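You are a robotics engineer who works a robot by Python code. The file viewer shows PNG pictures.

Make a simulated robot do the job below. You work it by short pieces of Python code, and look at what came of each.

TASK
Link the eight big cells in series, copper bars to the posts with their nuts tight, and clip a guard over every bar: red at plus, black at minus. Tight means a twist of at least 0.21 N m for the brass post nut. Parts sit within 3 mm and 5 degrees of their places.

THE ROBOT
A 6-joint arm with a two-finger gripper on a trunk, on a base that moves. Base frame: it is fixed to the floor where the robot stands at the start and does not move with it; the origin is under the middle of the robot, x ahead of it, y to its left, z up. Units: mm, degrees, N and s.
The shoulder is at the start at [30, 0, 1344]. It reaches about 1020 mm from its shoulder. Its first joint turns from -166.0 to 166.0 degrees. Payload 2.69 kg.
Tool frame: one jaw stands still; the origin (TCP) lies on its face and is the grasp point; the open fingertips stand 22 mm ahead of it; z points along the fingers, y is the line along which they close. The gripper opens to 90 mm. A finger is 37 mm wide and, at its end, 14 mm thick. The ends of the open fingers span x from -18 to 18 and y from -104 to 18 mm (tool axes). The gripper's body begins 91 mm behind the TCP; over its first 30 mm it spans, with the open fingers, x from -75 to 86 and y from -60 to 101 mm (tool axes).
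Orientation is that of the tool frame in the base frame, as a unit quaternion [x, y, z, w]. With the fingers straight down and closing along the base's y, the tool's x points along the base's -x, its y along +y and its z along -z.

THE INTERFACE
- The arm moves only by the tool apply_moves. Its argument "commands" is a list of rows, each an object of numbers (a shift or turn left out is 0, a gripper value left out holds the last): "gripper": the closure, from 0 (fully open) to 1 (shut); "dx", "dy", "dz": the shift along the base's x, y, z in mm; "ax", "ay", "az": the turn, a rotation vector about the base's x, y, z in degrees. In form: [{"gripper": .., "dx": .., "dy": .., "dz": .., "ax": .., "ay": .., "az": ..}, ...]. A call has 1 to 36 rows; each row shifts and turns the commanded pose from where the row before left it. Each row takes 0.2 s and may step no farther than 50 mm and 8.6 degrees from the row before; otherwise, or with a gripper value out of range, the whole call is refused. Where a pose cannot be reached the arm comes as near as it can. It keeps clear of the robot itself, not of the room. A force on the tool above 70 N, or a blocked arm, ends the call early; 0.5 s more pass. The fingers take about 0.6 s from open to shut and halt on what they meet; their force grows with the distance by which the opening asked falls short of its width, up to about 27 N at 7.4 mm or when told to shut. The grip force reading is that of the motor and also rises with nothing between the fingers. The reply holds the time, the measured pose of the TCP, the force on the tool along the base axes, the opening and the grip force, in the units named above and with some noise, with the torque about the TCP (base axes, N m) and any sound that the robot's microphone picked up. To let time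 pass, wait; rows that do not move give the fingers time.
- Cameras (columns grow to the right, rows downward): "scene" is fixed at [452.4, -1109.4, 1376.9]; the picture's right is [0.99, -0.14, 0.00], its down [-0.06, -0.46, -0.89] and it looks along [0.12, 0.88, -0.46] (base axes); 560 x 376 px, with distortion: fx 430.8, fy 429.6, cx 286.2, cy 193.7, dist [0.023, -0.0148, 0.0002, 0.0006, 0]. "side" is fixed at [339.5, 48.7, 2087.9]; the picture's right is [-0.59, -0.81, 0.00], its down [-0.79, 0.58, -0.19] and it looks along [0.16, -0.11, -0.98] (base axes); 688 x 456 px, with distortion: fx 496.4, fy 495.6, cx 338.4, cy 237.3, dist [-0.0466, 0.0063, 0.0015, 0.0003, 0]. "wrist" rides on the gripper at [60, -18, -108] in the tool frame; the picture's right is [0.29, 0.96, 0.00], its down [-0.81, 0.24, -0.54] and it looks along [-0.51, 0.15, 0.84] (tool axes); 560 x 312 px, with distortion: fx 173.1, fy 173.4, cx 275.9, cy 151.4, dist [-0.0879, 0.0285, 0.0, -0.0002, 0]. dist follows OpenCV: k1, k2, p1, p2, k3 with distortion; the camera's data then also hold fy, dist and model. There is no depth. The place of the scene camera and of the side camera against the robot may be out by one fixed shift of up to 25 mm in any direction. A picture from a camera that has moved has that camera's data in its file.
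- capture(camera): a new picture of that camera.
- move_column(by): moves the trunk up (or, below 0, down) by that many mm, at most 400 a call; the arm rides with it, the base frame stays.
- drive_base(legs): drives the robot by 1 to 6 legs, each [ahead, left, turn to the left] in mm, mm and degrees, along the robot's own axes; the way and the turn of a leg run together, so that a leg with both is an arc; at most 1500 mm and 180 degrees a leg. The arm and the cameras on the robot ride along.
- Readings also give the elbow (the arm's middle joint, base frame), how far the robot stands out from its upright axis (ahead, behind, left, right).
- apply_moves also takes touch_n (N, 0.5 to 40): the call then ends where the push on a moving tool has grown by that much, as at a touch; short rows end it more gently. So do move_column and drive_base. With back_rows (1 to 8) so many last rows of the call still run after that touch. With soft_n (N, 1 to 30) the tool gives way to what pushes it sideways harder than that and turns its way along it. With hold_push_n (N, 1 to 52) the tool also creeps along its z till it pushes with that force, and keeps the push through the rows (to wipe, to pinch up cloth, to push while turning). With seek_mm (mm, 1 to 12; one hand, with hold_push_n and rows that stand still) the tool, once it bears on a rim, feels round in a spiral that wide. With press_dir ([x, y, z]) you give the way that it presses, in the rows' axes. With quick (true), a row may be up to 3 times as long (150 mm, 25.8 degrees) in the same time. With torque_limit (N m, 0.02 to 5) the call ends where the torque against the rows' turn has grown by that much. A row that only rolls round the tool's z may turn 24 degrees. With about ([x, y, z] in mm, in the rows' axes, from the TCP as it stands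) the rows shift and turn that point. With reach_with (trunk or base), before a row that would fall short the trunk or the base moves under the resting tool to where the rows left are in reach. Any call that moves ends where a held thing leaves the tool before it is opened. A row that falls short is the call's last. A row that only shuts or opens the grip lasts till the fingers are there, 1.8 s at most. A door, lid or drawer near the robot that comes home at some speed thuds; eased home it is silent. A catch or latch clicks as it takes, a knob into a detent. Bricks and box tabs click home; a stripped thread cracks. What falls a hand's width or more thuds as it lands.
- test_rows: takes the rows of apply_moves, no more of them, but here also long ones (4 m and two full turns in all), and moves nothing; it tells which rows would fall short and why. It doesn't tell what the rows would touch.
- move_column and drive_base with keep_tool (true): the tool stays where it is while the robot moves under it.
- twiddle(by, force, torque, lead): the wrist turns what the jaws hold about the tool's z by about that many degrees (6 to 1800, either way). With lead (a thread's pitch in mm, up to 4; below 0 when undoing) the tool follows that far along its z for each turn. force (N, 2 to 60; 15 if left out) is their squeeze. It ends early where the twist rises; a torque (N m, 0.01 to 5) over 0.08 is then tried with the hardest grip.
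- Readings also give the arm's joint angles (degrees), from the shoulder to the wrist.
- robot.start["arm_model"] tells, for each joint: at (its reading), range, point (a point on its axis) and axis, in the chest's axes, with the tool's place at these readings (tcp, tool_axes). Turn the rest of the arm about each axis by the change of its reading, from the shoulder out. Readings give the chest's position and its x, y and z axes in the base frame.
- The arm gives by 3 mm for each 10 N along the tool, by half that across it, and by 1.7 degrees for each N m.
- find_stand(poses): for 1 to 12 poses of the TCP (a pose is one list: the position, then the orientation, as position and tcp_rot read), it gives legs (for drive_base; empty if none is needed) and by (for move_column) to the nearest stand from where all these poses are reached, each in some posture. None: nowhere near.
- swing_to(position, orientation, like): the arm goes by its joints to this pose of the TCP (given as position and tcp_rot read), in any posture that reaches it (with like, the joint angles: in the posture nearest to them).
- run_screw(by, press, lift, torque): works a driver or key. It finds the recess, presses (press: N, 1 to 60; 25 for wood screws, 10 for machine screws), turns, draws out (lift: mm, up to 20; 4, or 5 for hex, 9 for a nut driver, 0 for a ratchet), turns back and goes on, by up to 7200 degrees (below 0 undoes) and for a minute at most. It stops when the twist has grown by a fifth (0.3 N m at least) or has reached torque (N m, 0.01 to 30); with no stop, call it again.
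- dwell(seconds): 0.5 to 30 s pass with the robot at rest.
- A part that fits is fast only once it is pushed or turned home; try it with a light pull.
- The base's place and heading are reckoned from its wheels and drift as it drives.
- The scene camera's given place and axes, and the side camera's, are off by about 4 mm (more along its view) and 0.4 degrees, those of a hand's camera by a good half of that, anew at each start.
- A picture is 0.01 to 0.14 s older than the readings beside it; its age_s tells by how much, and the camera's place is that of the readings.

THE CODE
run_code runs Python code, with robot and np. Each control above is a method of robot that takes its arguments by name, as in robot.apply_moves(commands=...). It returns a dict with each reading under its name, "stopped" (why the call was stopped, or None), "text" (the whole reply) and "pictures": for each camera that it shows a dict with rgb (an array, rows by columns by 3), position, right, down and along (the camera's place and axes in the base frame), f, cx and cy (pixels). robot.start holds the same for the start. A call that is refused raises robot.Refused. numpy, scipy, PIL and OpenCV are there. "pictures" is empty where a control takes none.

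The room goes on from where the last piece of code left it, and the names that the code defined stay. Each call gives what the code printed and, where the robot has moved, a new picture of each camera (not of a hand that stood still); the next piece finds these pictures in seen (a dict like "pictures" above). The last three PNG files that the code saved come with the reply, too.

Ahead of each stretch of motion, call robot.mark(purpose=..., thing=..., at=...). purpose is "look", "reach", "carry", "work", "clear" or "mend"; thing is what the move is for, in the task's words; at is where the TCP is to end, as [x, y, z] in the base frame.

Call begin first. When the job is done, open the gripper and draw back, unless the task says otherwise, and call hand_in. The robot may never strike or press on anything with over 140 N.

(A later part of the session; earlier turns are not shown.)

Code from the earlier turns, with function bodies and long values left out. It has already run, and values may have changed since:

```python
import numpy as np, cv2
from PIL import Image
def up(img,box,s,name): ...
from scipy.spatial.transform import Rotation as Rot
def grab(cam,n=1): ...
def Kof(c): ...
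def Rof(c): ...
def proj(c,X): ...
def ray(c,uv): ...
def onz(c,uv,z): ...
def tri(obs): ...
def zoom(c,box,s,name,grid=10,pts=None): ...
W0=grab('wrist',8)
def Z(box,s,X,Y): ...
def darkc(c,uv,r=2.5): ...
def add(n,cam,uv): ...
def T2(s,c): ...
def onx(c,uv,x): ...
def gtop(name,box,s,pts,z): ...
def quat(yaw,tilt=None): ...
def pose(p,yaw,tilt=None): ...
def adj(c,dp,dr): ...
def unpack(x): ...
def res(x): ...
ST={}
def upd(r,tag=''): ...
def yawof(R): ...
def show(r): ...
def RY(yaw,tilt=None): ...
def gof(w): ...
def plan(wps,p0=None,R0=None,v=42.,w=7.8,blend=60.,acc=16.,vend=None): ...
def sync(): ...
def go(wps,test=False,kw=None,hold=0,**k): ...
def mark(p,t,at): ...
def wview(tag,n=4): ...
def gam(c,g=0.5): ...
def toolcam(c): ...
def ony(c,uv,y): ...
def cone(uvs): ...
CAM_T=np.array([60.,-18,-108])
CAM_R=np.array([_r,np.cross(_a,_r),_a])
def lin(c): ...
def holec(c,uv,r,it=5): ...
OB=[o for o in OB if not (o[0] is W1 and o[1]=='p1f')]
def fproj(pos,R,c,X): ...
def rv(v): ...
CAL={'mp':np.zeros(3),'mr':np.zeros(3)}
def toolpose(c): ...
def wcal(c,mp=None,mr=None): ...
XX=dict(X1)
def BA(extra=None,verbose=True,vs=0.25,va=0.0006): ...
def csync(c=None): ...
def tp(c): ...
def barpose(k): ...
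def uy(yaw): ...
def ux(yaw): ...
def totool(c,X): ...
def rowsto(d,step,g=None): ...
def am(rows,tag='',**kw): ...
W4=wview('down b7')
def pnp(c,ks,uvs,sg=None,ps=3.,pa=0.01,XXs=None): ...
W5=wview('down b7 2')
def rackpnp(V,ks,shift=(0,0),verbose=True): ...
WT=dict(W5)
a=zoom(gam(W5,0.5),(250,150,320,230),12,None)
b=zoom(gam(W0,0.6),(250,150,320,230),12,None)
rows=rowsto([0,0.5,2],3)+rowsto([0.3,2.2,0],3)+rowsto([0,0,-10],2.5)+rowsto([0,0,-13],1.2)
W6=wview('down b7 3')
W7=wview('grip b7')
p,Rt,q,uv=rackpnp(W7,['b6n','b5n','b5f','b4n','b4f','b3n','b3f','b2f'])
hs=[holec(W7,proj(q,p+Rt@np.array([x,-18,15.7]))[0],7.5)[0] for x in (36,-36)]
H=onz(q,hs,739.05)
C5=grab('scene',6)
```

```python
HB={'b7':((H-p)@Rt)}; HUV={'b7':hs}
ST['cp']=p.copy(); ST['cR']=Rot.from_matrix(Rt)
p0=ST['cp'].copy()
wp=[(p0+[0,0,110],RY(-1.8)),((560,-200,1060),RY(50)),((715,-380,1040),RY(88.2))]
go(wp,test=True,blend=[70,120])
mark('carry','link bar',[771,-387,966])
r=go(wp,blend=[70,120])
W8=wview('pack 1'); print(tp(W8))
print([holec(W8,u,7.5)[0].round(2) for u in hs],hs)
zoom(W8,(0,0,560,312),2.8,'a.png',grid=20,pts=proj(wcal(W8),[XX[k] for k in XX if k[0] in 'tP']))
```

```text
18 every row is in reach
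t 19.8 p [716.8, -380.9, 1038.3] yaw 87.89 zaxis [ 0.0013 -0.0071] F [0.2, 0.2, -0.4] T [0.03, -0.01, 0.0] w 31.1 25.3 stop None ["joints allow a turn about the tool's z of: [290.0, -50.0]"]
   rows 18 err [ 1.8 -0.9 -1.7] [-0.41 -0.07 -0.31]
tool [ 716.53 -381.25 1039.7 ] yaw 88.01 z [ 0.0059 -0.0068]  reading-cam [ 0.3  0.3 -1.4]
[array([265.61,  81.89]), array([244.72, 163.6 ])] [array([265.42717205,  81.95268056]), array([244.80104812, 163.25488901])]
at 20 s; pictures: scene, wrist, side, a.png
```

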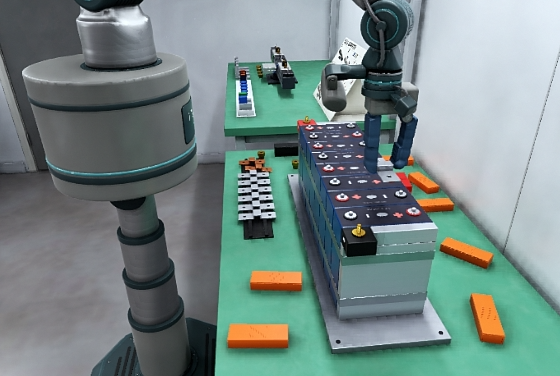

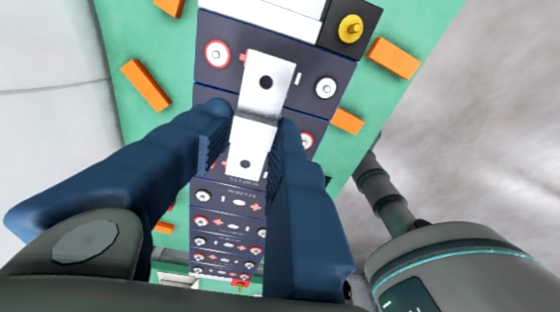

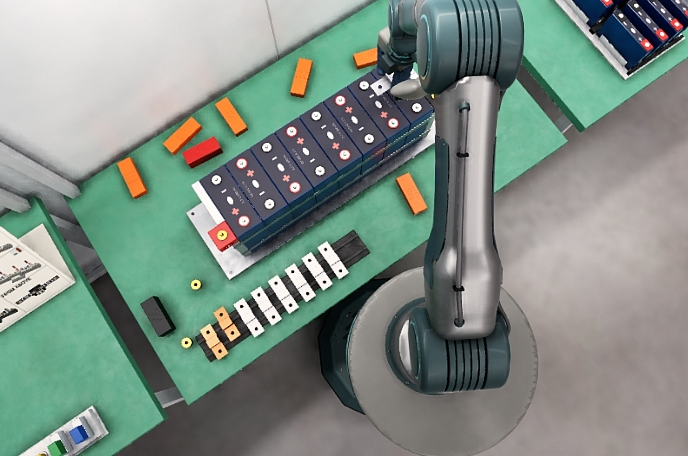

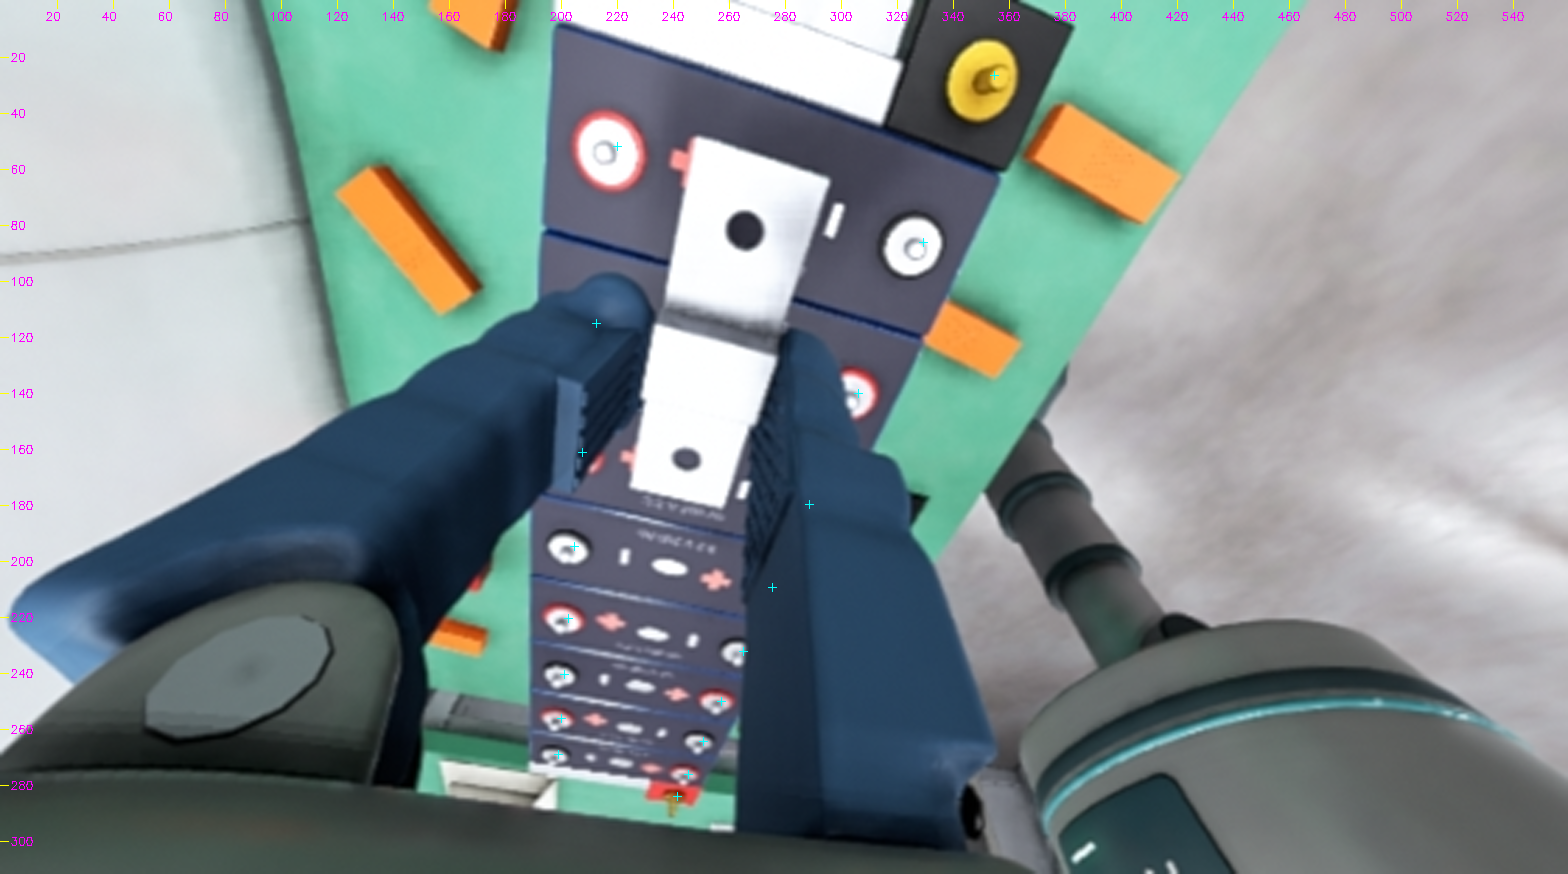

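```python
a=zoom(W8,(195,30,240,78),14,None,grid=5); b=zoom(W8,(303,63,348,111),14,None,grid=5); c=zoom(W8,(328,5,373,53),14,None,grid=5)
Image.fromarray(np.hstack([a,b,c])).save('a.png')
zoom(W8,(180,175,280,295),10,'b.png')
C8=grab('scene',6); zoom(gam(C8,0.7),(315,60,435,200),9,'c.png')
```

```text
at 20 s; pictures: a.png, b.png, c.png
```

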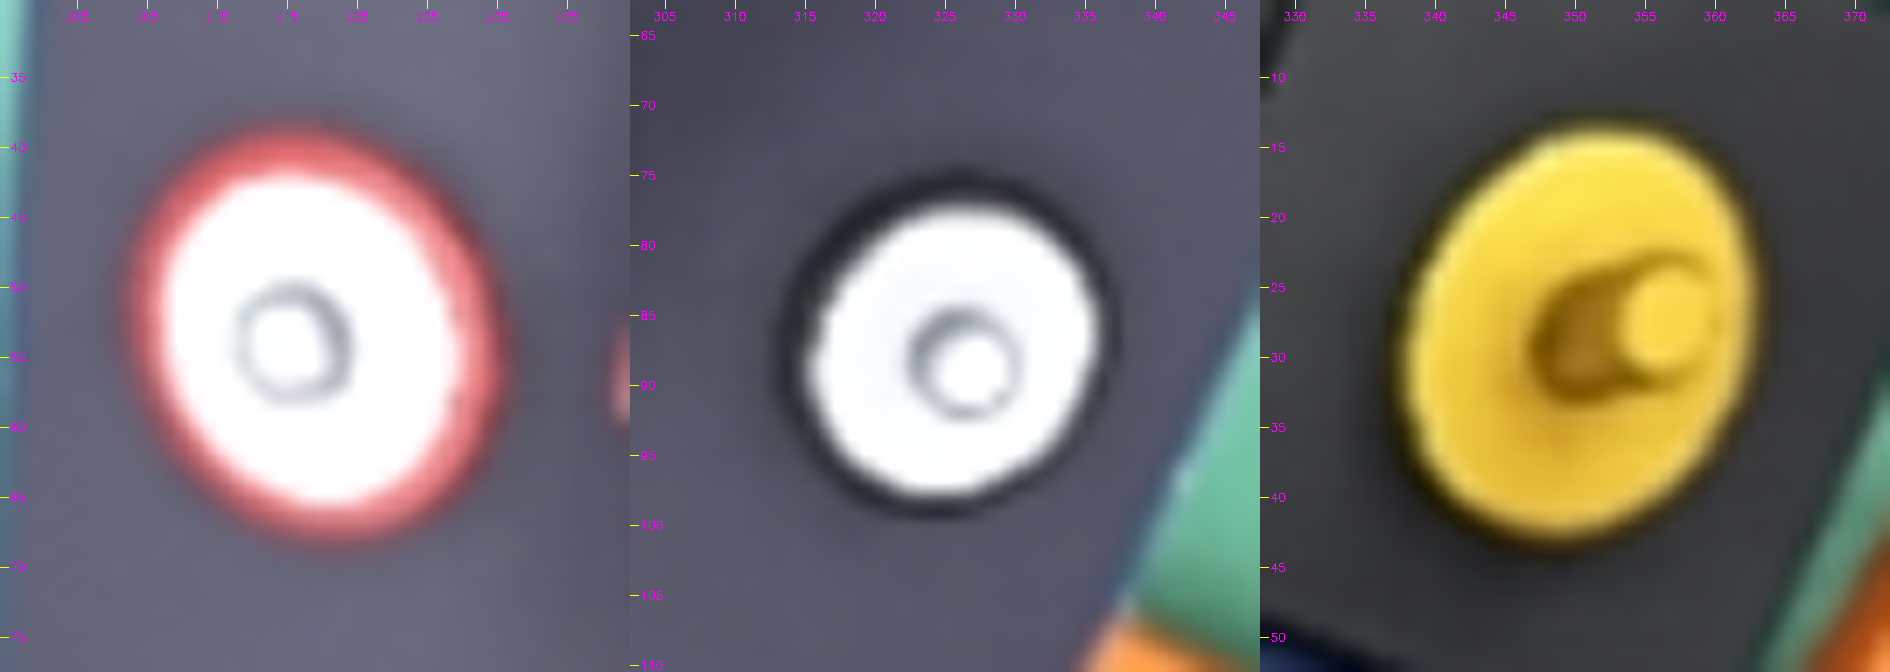

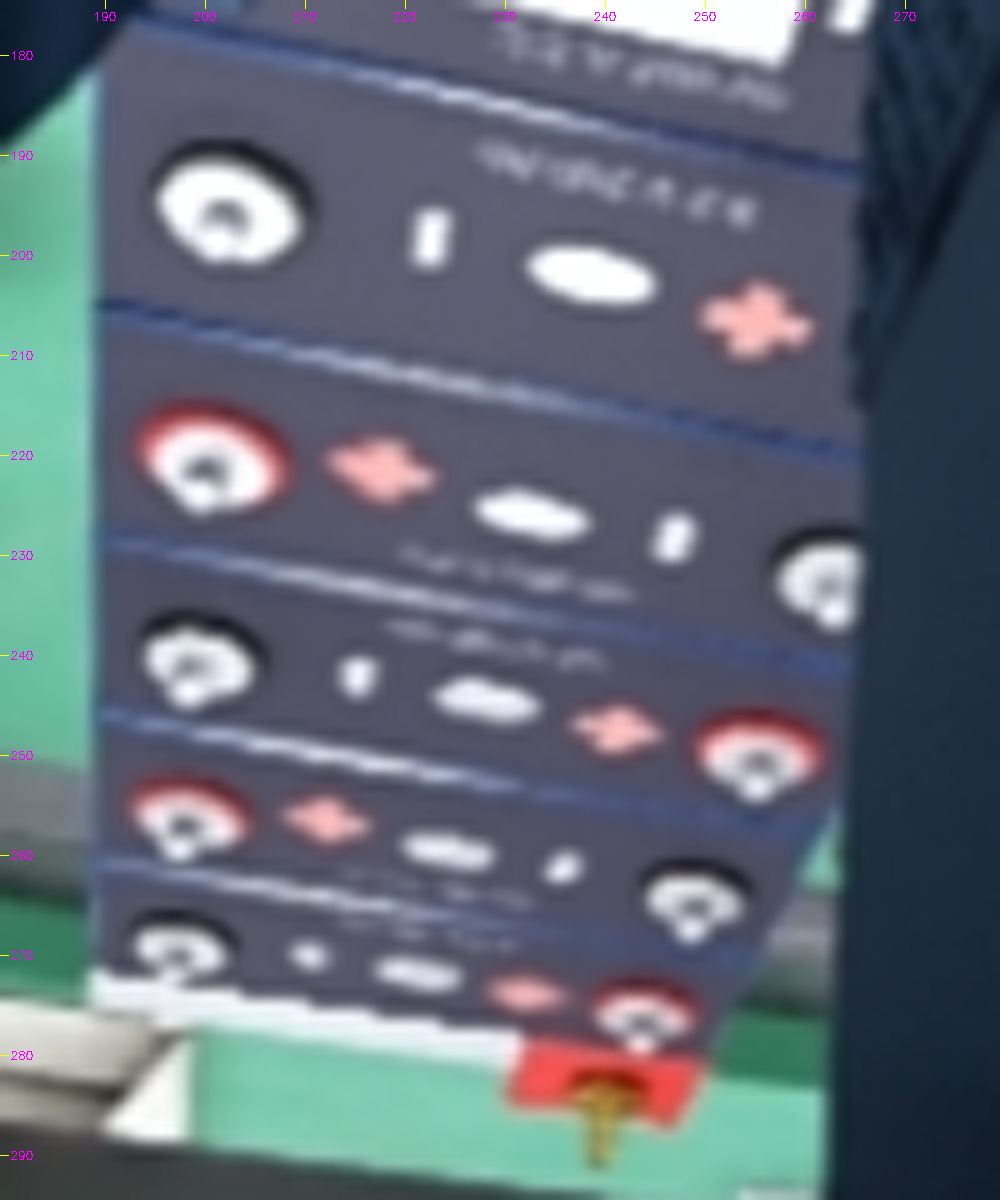

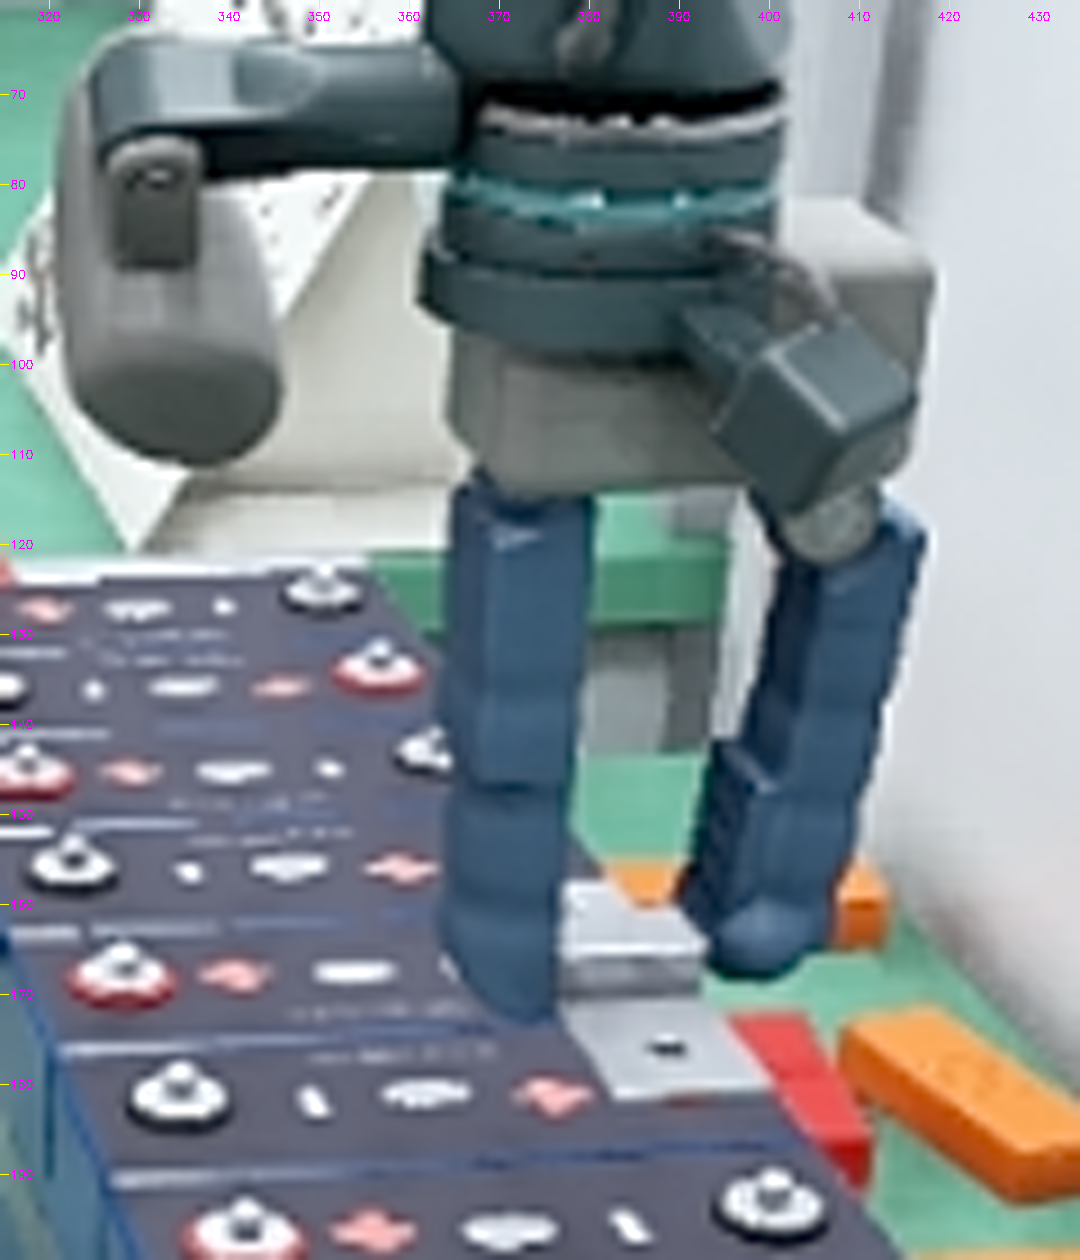

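```python
from scipy.ndimage import map_coordinates, gaussian_filter, binary_dilation
def polymask(polys,shape=(312,560),grow=2):
    m=np.zeros(shape,np.uint8)
    for P in polys: cv2.fillPoly(m,[np.round(np.array(P)).astype(np.int32)],1)
    return binary_dilation(m>0,iterations=grow)
FIX=[(279,117),(284,116),(293,120),(300,131),(303,147),(307,160),(319,164),(324,176),(326,192),(334,203),(356,268),(345,285),(350,312),(262,312),(265,215),(267,150)]
BODY=[(0,270),(25,245),(60,220),(115,206),(135,213),(143,235),(152,255),(151,281),(262,296),(370,308),(370,312),(0,312)]
MOV31=[(0,215),(110,157),(143,137),(165,121),(186,110),(200,103),(207,99),(218,96),(228,100),(233,110),(230,145),(218,156),(204,176),(196,174),(172,198),(150,222),(150,260),(0,280)]
BARP=[(248,48),(296,63),(258,181),(225,174)]
MASK=polymask([FIX,BODY,MOV31,BARP])
def discfit(V,w,X,r0=11.7,h=1.5,mask=None,search=3.,ch=1,minfrac=0.4,shift=(0,0)):
    """centre of a disc's top in the picture, from its outline"""
    g=V['rgbf'][:,:,ch]; R=Rof(w); th=np.linspace(0,2*np.pi,72,endpoint=False)
    e=np.c_[np.cos(th),np.sin(th),0*th]
    c0=fproj(w['position'],R,w,X)[0]
    if not(3<c0[0]<g.shape[1]-3 and 3<c0[1]<g.shape[0]-3) or (X-w['position'])@R[2]<30: return None
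    top=fproj(w['position'],R,w,X+r0*e); bot=fproj(w['position'],R,w,X+r0*e-[0,0,h])
    t=np.roll(top,-1,0)-np.roll(top,1,0); n=np.c_[t[:,1],-t[:,0]]; n/=np.linalg.norm(n,axis=1,keepdims=True); n*=np.sign(((top-c0)*n).sum(1))[:,None]
    base=top+n*np.maximum(0,((bot-top)*n).sum(1))[:,None]
    d=np.array(shift,float); b=0.; ok=None
    for it,sr in enumerate((search,1.5,1.2)):
        ss=np.arange(-sr-1,sr+1.01,0.1); P=(base+d+b*n)[:,None,:]+ss[None,:,None]*n[:,None,:]
        v=map_coordinates(g,[P[...,1],P[...,0]],order=1,mode='nearest')
        gr=v[:,:-14]-v[:,14:]; sm=ss[7:-7]; j=gr.argmax(1); st=gr.max(1)
        wgt=np.clip(gr-0.6*st[:,None],0,None)*(np.abs(sm[None]-sm[j][:,None])<1.2); s=(wgt*sm).sum(1)/(wgt.sum(1)+1e-9)
        Q=base+d+b*n+s[:,None]*n
        ok=(st>35)&(Q[:,0]>1)&(Q[:,0]<g.shape[1]-2)&(Q[:,1]>1)&(Q[:,1]<g.shape[0]-2)
        if mask is not None: ok&=~mask[np.clip(Q[:,1].round().astype(int),0,g.shape[0]-1),np.clip(Q[:,0].round().astype(int),0,g.shape[1]-1)]
        if ok.mean()<minfrac: return None
        A=np.c_[n,np.ones(len(n))][ok]; y=((Q-base)*n).sum(1)[ok]; ww=np.ones(len(y))
        for k in range(8):
            x=np.linalg.solve((A*ww[:,None]).T@A+np.diag([1e-3,1e-3,3.]),(A*ww[:,None]).T@y); rs=y-A@x; ww=1/(1+(rs/0.25)**2)
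        d=x[:2];b=x[2]
    return dict(uv=c0+d,b=b,frac=ok.mean(),rms=np.sqrt((ww*rs**2).sum()/ww.sum()),inl=ww.mean(),Q=Q[ok],rad=np.linalg.norm(top-c0,axis=1).min())
w=wcal(W8); allQ=[]; D8={}
for k in [k for k in XX if k[0]=='t']+['PB']:
    sh=np.array([-3.5,1.5])*200/np.linalg.norm(XX[k]-w['position'])
    f=discfit(W8,w,XX[k],r0=11.7 if k[0]=='t' else 13,mask=MASK,shift=sh)
    if f: print(k,f['uv'].round(2),(f['uv']-proj(w,XX[k])[0]).round(2),{a:round(float(f[a]),2) for a in('b','frac','rms','inl','rad')}); allQ.append(f['Q']); D8[k]=f
o=zoom(W8,(185,10,375,290),5,None); 
for q_ in np.vstack(allQ): cv2.circle(o,(int((q_[0]-185+.5)*5),int((q_[1]-10+.5)*5)),1,(0,255,0),-1)
Image.fromarray(o).save('a.png')
```

```text
t1f [197.49 269.79] [-1.54  0.76] {'b': -0.26, 'frac': 0.88, 'rms': 0.11, 'inl': 0.85, 'rad': 1.89}
t1n [243.74 276.65] [-1.57  0.66] {'b': -0.06, 'frac': 1.0, 'rms': 0.14, 'inl': 0.76, 'rad': 1.8}
t2f [198.34 257.02] [-1.62  0.96] {'b': -0.16, 'frac': 1.0, 'rms': 0.16, 'inl': 0.72, 'rad': 2.27}
t2n [248.89 264.99] [-1.71  0.72] {'b': -0.18, 'frac': 1.0, 'rms': 0.17, 'inl': 0.69, 'rad': 2.16}
t3f [199.29 241.3 ] [-1.78  1.07] {'b': -0.3, 'frac': 1.0, 'rms': 0.18, 'inl': 0.65, 'rad': 2.8}
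t3n [255.16 250.85] [-1.94  0.9 ] {'b': -0.16, 'frac': 1.0, 'rms': 0.13, 'inl': 0.77, 'rad': 2.65}
t4n [263.64 233.2 ] [-1.46  1.03] {'b': 0.02, 'frac': 0.42, 'rms': 0.06, 'inl': 0.95, 'rad': 3.33}
t4f [200.55 221.61] [-1.98  1.26] {'b': -0.26, 'frac': 1.0, 'rms': 0.18, 'inl': 0.66, 'rad': 3.54}
t5f [202.19 196.2 ] [-2.44  1.38] {'b': -0.41, 'frac': 1.0, 'rms': 0.09, 'inl': 0.88, 'rad': 4.59}
t7n [302.68 141.81] [-3.28  1.87] {'b': -0.11, 'frac': 0.44, 'rms': 0.12, 'inl': 0.81, 'rad': 7.52}
t8f [216.47  54.13] [-3.74  2.4 ] {'b': -0.66, 'frac': 1.0, 'rms': 0.12, 'inl': 0.81, 'rad': 10.74}
t8n [325.77  87.99] [-3.38  1.98] {'b': -0.55, 'frac': 1.0, 'rms': 0.1, 'inl': 0.87, 'rad': 9.61}
PB [350.65  28.69] [-3.99  2.22] {'b': -1.17, 'frac': 1.0, 'rms': 0.2, 'inl': 0.6, 'rad': 12.52}
at 20 s; pictures: a.png
```

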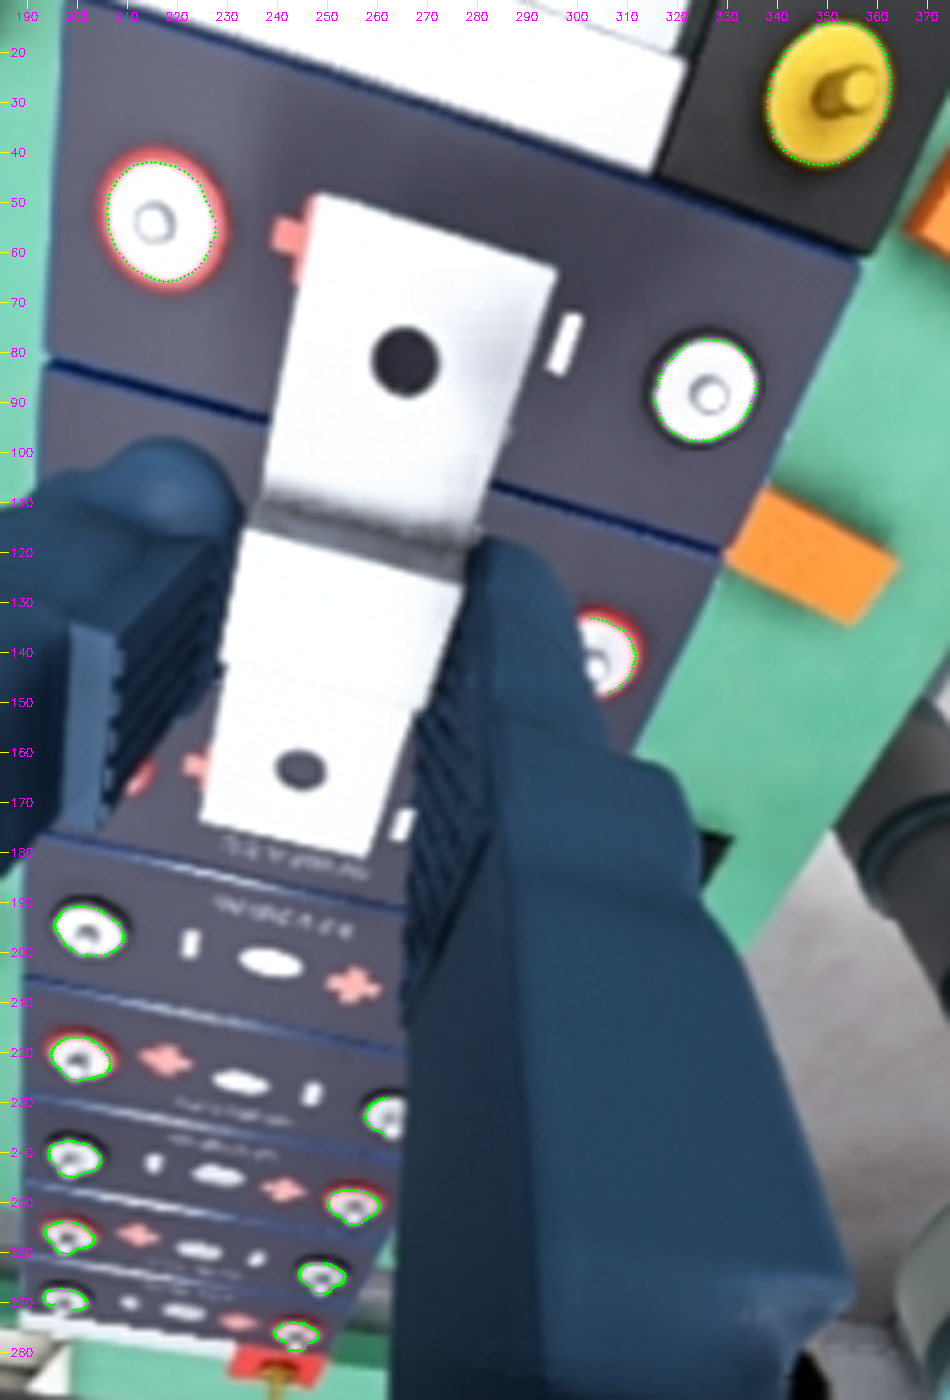

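```python
def tool2cam(P): return (np.atleast_2d(P)-(CAM_T+CAL['mp']))@(CAM_R@rv(CAL['mr']).T).T
def cam2tool(P): return np.atleast_2d(P)@(CAM_R@rv(CAL['mr']).T)+CAM_T+CAL['mp']
HC={'b7':tool2cam(HB['b7'])}
def packobs(V,w,mask,shift=(0,0),skip=(),search=3.,verbose=False):
    out={}
    for k in [k for k in XX if k[0]=='t']+['PB','PR']:
        if k in skip: continue
        sh=np.array(shift)*200/np.linalg.norm(XX[k]-w['position'])
        f=discfit(V,w,XX[k],r0=11.0 if k[0]=='t' else 12,mask=mask,shift=sh,search=search)
        if f and f['rad']>1.7 and f['inl']>0.5 and abs(f['b'])<0.7:
            f['sg']=(0.12 if f['rad']>4.3 else 0.22)*(1 if f['frac']>0.8 else 2); out[k]=f
            if verbose: print(k,f['uv'].round(2),(f['uv']-proj(w,XX[k])[0]).round(2),{a:round(float(f[a]),2) for a in('b','frac','rms','inl','rad')})
    return out
D8=packobs(W8,wcal(W8),MASK,shift=(-3.5,1.8),verbose=True)
for k,f in D8.items(): OB.append((W8,k,f['uv'],f['sg']))
for V in (W4,W5,W6,W7):
    p_,Rt_,q_,uv=rackpnp(V,['b6n','b5n','b5f','b4n','b4f','b3n','b3f','b2f'],verbose=False)
    for k,u in uv.items(): OB.append((V,k,u,0.2))
def ext(X,x): return np.array([(x[16]-2.5)/0.5,(x[17]-2.0)/1.0])
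BA(extra=ext,vs=0.7,va=0.0012)
print(cam2tool(HC['b7']).round(2))
```

```text
t1f [197.47 269.8 ] [-1.55  0.76] {'b': -0.09, 'frac': 0.86, 'rms': 0.08, 'inl': 0.91, 'rad': 1.78}
t2f [198.33 257.02] [-1.63  0.96] {'b': 0.05, 'frac': 1.0, 'rms': 0.14, 'inl': 0.75, 'rad': 2.14}
t2n [248.88 265.  ] [-1.72  0.73] {'b': 0.01, 'frac': 1.0, 'rms': 0.15, 'inl': 0.75, 'rad': 2.03}
t3f [199.28 241.31] [-1.79  1.08] {'b': -0.07, 'frac': 1.0, 'rms': 0.15, 'inl': 0.73, 'rad': 2.64}
t3n [255.15 250.86] [-1.94  0.91] {'b': 0.06, 'frac': 1.0, 'rms': 0.12, 'inl': 0.81, 'rad': 2.49}
t4n [263.37 233.17] [-1.73  1.  ] {'b': 0.12, 'frac': 0.42, 'rms': 0.06, 'inl': 0.94, 'rad': 3.13}
t4f [200.56 221.61] [-1.97  1.25] {'b': 0.03, 'frac': 1.0, 'rms': 0.15, 'inl': 0.72, 'rad': 3.34}
t5f [202.19 196.18] [-2.44  1.36] {'b': -0.08, 'frac': 1.0, 'rms': 0.1, 'inl': 0.85, 'rad': 4.32}
t7n [303.15 141.72] [-2.81  1.78] {'b': 0.01, 'frac': 0.46, 'rms': 0.11, 'inl': 0.85, 'rad': 7.08}
t8f [216.46  54.08] [-3.75  2.34] {'b': -0.0, 'frac': 1.0, 'rms': 0.12, 'inl': 0.81, 'rad': 10.11}
t8n [325.77  87.96] [-3.38  1.95] {'b': 0.05, 'frac': 1.0, 'rms': 0.09, 'inl': 0.88, 'rad': 9.05}
PB [350.55  28.76] [-4.09  2.29] {'b': -0.26, 'frac': 1.0, 'rms': 0.15, 'inl': 0.74, 'rad': 11.57}
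cost 30.5 mount [-0.16  2.42  1.44] [0.76 0.43 0.93] [-0.11  0.01  0.04] shift [ -2.   14.3 -12.5]
   side 41 rms 0.06 max 0.19
   scene 40 rms 0.09 max 0.26
   over b7 high 20 rms 0.07 max 0.18
   afterdrive 19 rms 0.11 max 0.22
   pre b7 13 rms 0.05 max 0.12
   pack 1 12 rms 0.07 max 0.26
   down b7 8 rms 0.05 max 0.12
   down b7 2 8 rms 0.06 max 0.14
   down b7 3 8 rms 0.04 max 0.07
   grip b7 8 rms 0.04 max 0.1
PB [ 663.2 -475.2  946.5] [0.8 0.8 1.2]
PR [682.3 147.4 944.6] [0.9 0.8 1.2]
b1f [552.5 229.8 737.3] [0.8 0.7 1. ]
b1n [480.6 231.8 737.3] [0.9 0.7 1. ]
b2f [550.9 174.9 737.3] [0.8 0.6 1. ]
b2n [478.9 177.1 737.3] [0.8 0.7 1. ]
b3f [549.1 119.7 737.3] [0.8 0.6 1. ]
b3n [477.3 122.  737.3] [0.8 0.6 1. ]
b4f [547.5  64.9 737.2] [0.7 0.5 1. ]
b4n [475.6  67.1 737.3] [0.8 0.6 1. ]
b5f [545.7   9.8 737.3] [0.7 0.5 1. ]
b5n [473.9  12.1 737.3] [0.8 0.5 1. ]
b6f [544.4 -43.  737.3] [0.7 0.5 1. ]
b6n [472.6 -40.7 737.3] [0.7 0.5 1. ]
b7f [ 542.4 -100.   737.3] [0.7 0.5 1. ]
b7n [470.7 -97.9 737.3] [0.7 0.5 1. ]
c1f [549.2 340.9 737.4] [1.  0.8 1.2]
c1n [489.3 342.6 737.6] [1.  0.8 1.2]
c2f [568.4 287.6 729.6] [0.9 0.8 1.3]
c2n [509.3 289.2 736.6] [0.9 0.8 1.2]
n1 [558.8 399.8 748. ] [1.  0.9 1.2]
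n2 [672.4 295.6 748.1] [0.9 0.8 1.3]
p1f [845.5 195.2 738.6] [1.5 0.9 2.6]
p1n [645.6 201.4 738.6] [0.9 0.8 1.3]
p8n [ 623.1 -527.3  738.4] [1.  1.  1.4]
t1f [803.1  84.1 945.8] [0.7 0.7 1.1]
t1n [680.3  87.7 945.7] [0.7 0.7 1.1]
t2f [800.9  12.3 945.8] [0.7 0.7 1.1]
t2n [678.2  15.9 945.8] [0.7 0.6 1.1]
t3f [798.7 -59.6 945.8] [0.7 0.7 1.1]
t3n [675.9 -56.1 945.8] [0.7 0.6 1.1]
t4f [ 796.5 -131.5  945.8] [0.6 0.6 1.1]
t4n [ 673.7 -128.   945.8] [0.7 0.6 1.1]
t5f [ 794.3 -203.4  945.8] [0.6 0.6 1.1]
t5n [ 671.5 -199.8  945.8] [0.7 0.6 1.1]
t6f [ 792.  -275.3  945.8] [0.7 0.7 1.1]
t6n [ 669.3 -271.8  945.8] [0.7 0.6 1.1]
t7f [ 789.8 -347.2  945.8] [0.7 0.7 1.1]
t7n [ 667.  -343.6  945.8] [0.7 0.7 1.1]
t8f [ 787.6 -419.   945.8] [0.8 0.7 1.1]
t8n [ 664.8 -415.6  945.8] [0.7 0.7 1.1]
[[ 36.18 -15.69  17.18]
 [-35.59 -15.62  17.47]]
at 20 s; pictures: none, as the robot has not moved
```

```python
def packpnp(V,mask,verbose=True,skip=(),shift=(0,0)):
    w=wcal(V)
    for it in range(2):
        D=packobs(V,w,mask,skip=skip,search=3. if it==0 else 1.5,shift=shift if it==0 else (0,0)); ks=list(D)
        for rep in range(3):
            p,Rt,w,e,rms=pnp(V,ks,[D[k]['uv'] for k in ks],[D[k]['sg'] for k in ks],ps=1.2,pa=0.0015)
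            er=np.array([np.linalg.norm(proj(w,XX[k])[0]-D[k]['uv'])/D[k]['sg'] for k in ks])
            if er.max()<4 or len(ks)<4: break
            ks.pop(int(er.argmax()))
    if verbose: print('pnp',p.round(2),'yaw %.2f'%yawof(Rot.from_matrix(Rt)),Rt[:2,2].round(4),'e',e[:3].round(2),np.degrees(e[3:]).round(2),'rms %.2f'%rms,ks)
    return p,Rt,w,{k:D[k] for k in ks}
def seat(Ht,A,B,th=3.):
    """tool pose that puts the held holes Ht (tool frame, top face) on pegs A,B"""
    d=A-B; hd=Ht[0]-Ht[1]; yaw=np.degrees(np.arctan2(-d[1],-d[0]))+np.degrees(np.arctan2(hd[1],hd[0]))
    R=RY(yaw); v=R.apply(hd); v/=np.linalg.norm(v); u=d/np.linalg.norm(d); R=Rot.from_rotvec(np.cross(v,u))*R
    return (A+B)/2+[0,0,th]-R.apply(Ht.mean(0)),R
p,Rt,q,D=packpnp(W8,MASK)
ST['cp']=p.copy(); ST['cR']=Rot.from_matrix(Rt)
Ht=cam2tool(HC['b7']); ps,Rs=seat(Ht,XX['t8f'],XX['t7f']); print(ps,yawof(Rs),Rs.as_matrix()[:,2])
r=go([(ps+[0,0,45],Rs),(ps+[0,0,14],Rs)],blend=30,acc=10)
W9=wview('hover 7'); p,Rt,q,D=packpnp(W9,MASK)
def holeerr(p,Rt,Ht,A,B):
    Hw=p+Ht@Rt.T; print('holes - pegs',(Hw-[A,B]).round(2).tolist()); return Hw-[A,B]
holeerr(p,Rt,Ht,XX['t8f'],XX['t7f'])
zoom(W9,(170,20,470,312),4.5,'a.png',pts=np.vstack([proj(q,[XX[k] for k in XX if k[0] in 'tP']),proj(q,[XX['t8f']+[0,0,7],XX['t7f']+[0,0,7]])]))
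C9=grab('scene',6); zoom(gam(C9,0.8),(370,150,450,230),12,'b.png')
```

```text
pnp [ 716.38 -381.4  1039.03] yaw 88.02 [ 0.0056 -0.0071] e [-0.15 -0.15 -0.67] [-0.02  0.02  0.01] rms 0.07 ['t1f', 't2f', 't2n', 't3f', 't3n', 't4n', 't4f', 't5f', 't7n', 't8f', 't8n', 'PB']
[ 773.06998922 -382.41689085  966.10027531] 88.19940027393095 [ 0.00012857  0.00422949 -0.99999105]
t 21.6 p [773.6, -381.2, 979.9] yaw 87.89 zaxis [-0.0041  0.0071] F [-0.3, 0.1, -0.1] T [0.03, -0.01, -0.02] w 31.1 25.3 stop None ["joints allow a turn about the tool's z of: [290.0, -50.0]"]
   rows 6 err [ 0.5  1.2 -0.2] [ 0.17  0.24 -0.31]
pnp [ 773.64 -382.23  979.41] yaw 87.99 [-0.0027  0.0053] e [ 1.03 -0.59 -0.82] [-0.06  0.03 -0.06] rms 0.17 ['t2f', 't3f', 't4f', 't5f', 't6f', 't7n', 't8n', 'PB']
holes - pegs [[0.39, 0.2, 16.23], [0.65, 0.1, 16.3]]
at 22 s; pictures: scene, wrist, side, a.png, b.png
```

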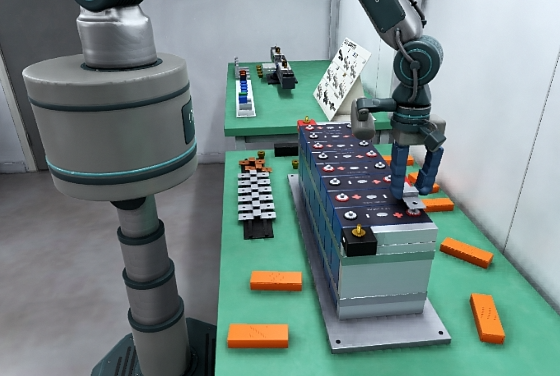

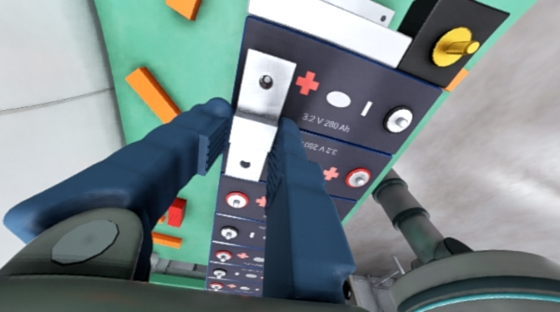

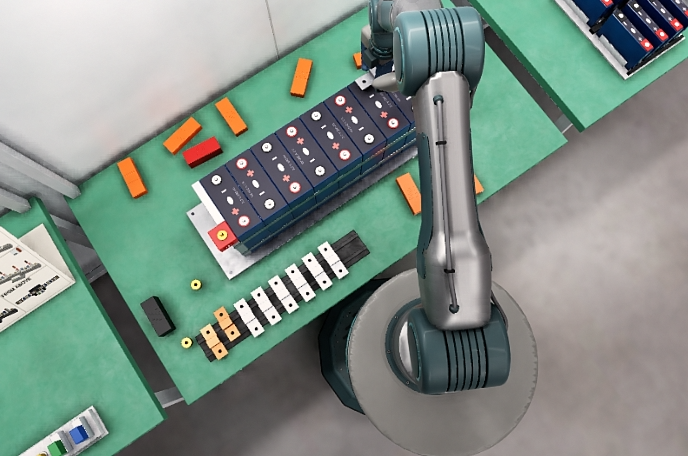

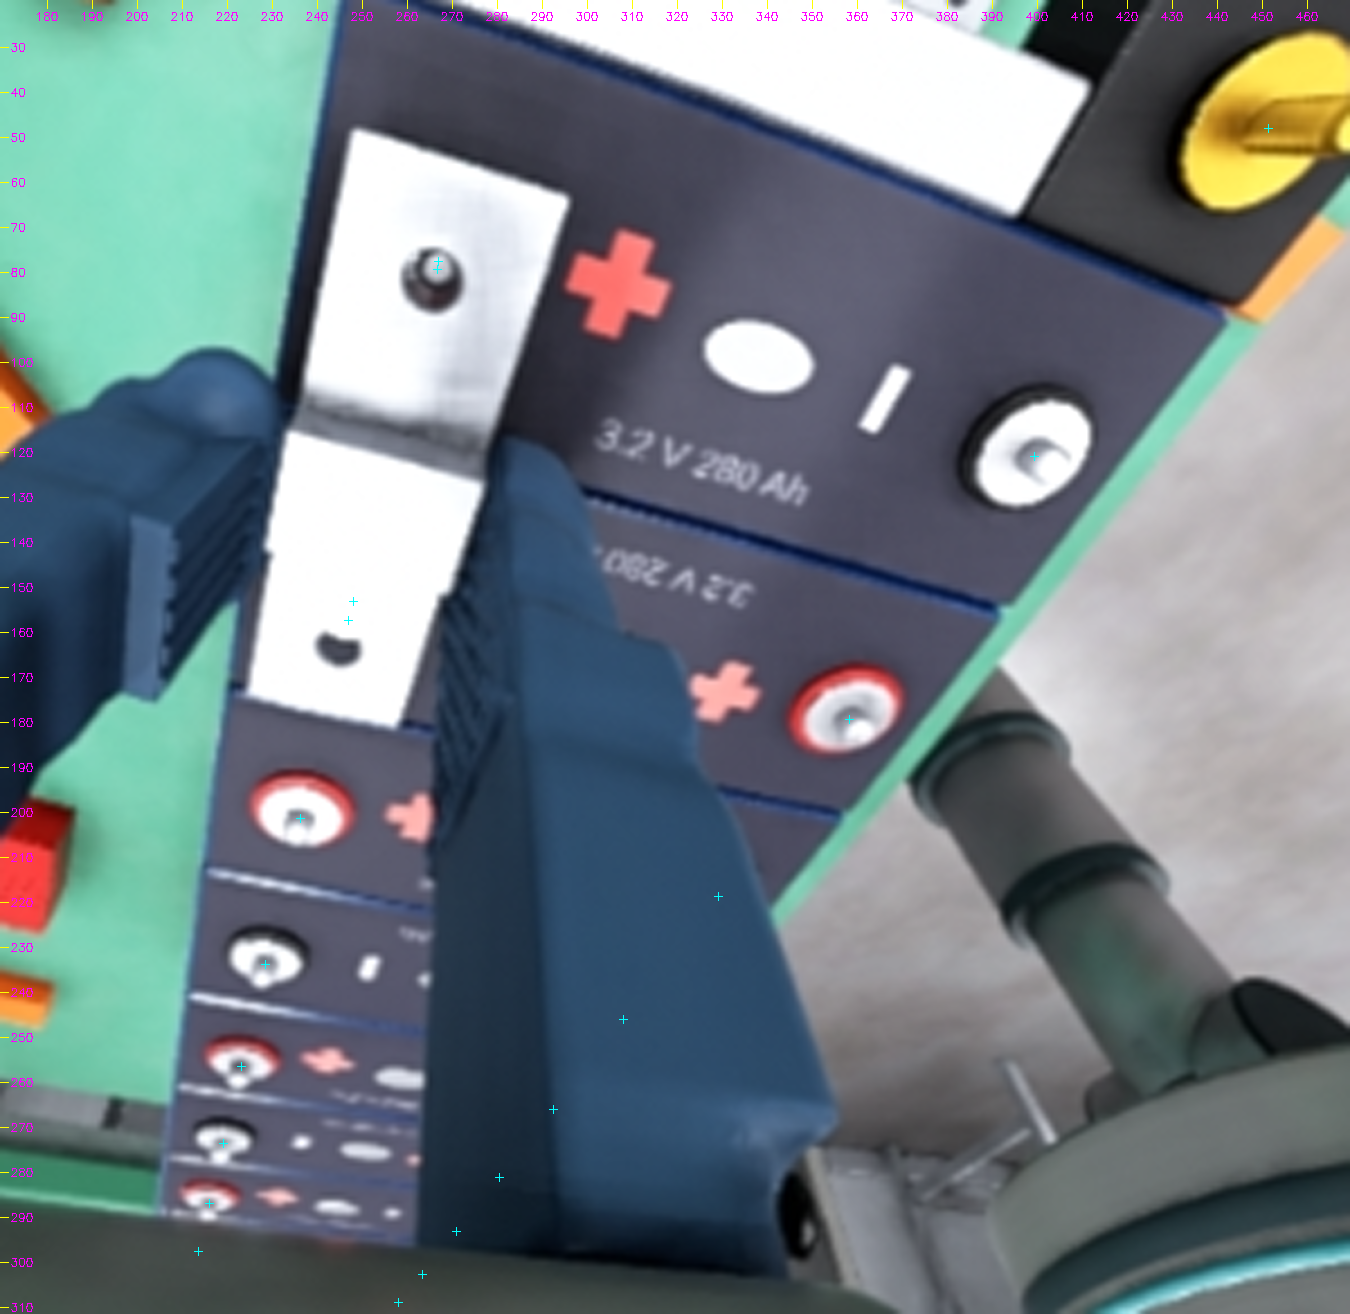

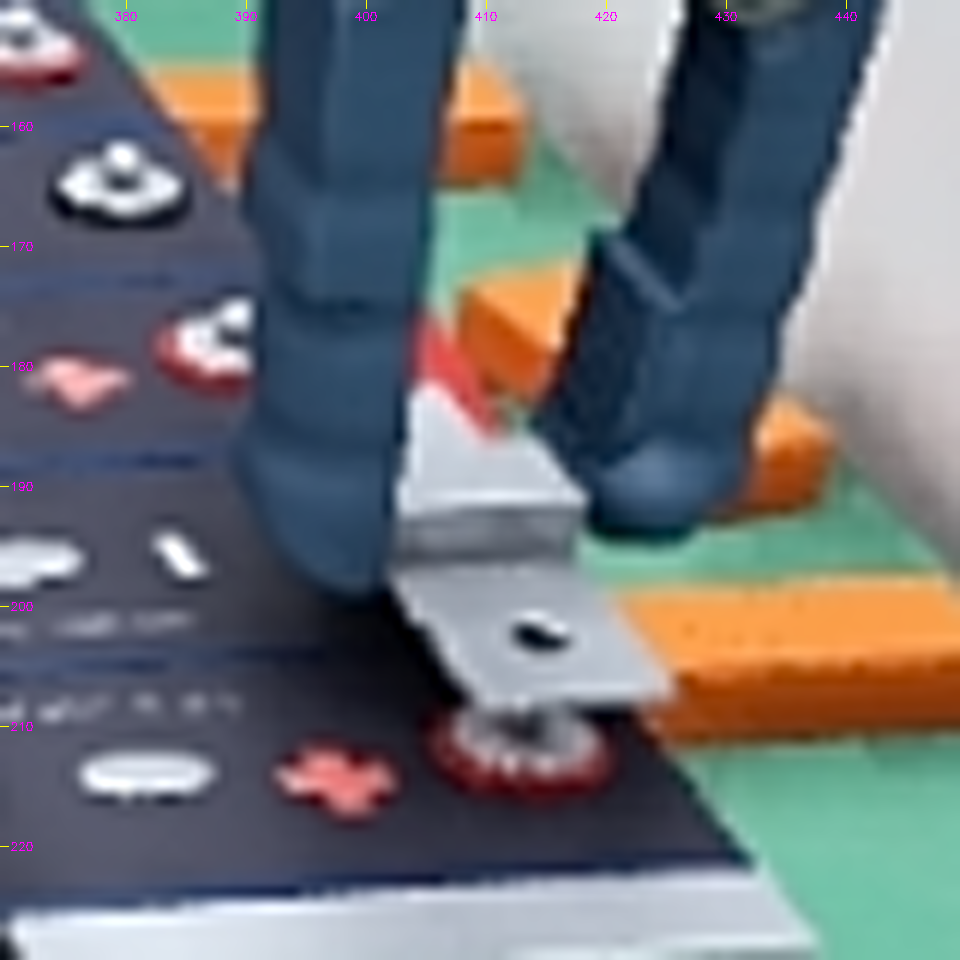

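```python
def rowsto(d,step,g=None,rot=None):
    d=np.array(d,float); n=max(1,int(np.ceil(np.linalg.norm(d)/step-1e-6))); g=ST['g'] if g is None else g; a=np.zeros(3) if rot is None else np.array(rot)/n
    return [dict(gripper=float(g),dx=float(d[0]/n),dy=float(d[1]/n),dz=float(d[2]/n),ax=float(a[0]),ay=float(a[1]),az=float(a[2])) for i in range(n)]
def show(r):
    R=Rot.from_quat(r['tcp_rot']); z=R.as_matrix()[:,2]
    extra=[l for l in r['text'].split('\n') if not l.split(':')[0] in ('t','position','tcp_rot','wrist_force','wrist_torque','grip_width','gripper_force','joint angles','elbow','trunk travel left (down, up)','robot x, y, heading','stands out','chest position','chest axes',"joints allow a turn about the tool's z of") and l!=r['stopped']]
    print('t',r['t'],'p',r['position'],'yaw %.2f'%yawof(R),'zaxis',z[:2].round(4),'F',r['wrist_force'],'T',r['wrist_torque'],'w',r['grip_width'],r['gripper_force'],'stop',(r['stopped'] or '')[:110],extra)
r=am(rowsto([-0.5,-0.15,-4],2.1,rot=[0,0,0.2])+rowsto([0,0,-12],1.5),touch_n=3.5)
W10=wview('seat 7'); p,Rt,q,D=packpnp(W10,MASK)
holeerr(p,Rt,Ht,XX['t8f'],XX['t7f'])
zoom(W10,(200,30,340,200),7,'a.png',pts=proj(q,[XX['t8f']+[0,0,7],XX['t7f']+[0,0,7]]))
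C9=grab('scene',6); zoom(gam(C9,0.8),(370,160,450,230),12,'b.png')
```

```text
t 24.4 p [773.3, -380.8, 965.8] yaw 88.38 zaxis [-0.0041  0.0071] F [-0.2, -0.4, -0.2] T [0.0, 0.02, 0.02] w 31.1 25.3 stop stopped in row 10: the force on the tool changed by as much as was asked; the commanded pose now lies on the r []
   cam tool [ 772.11 -381.98  965.52] yaw 88.53 [-0.005   0.0072]
pnp [ 773.52 -382.23  965.36] yaw 88.46 [-0.0043  0.0066] e [ 1.41 -0.24 -0.16] [-0.03 -0.04 -0.07] rms 0.15 ['t3f', 't4f', 't5f', 't6f', 't7n', 't8n', 'PB']
holes - pegs [[0.54, 0.34, 2.11], [0.21, 0.26, 2.27]]
at 24 s; pictures: scene, wrist, side, a.png, b.png
```

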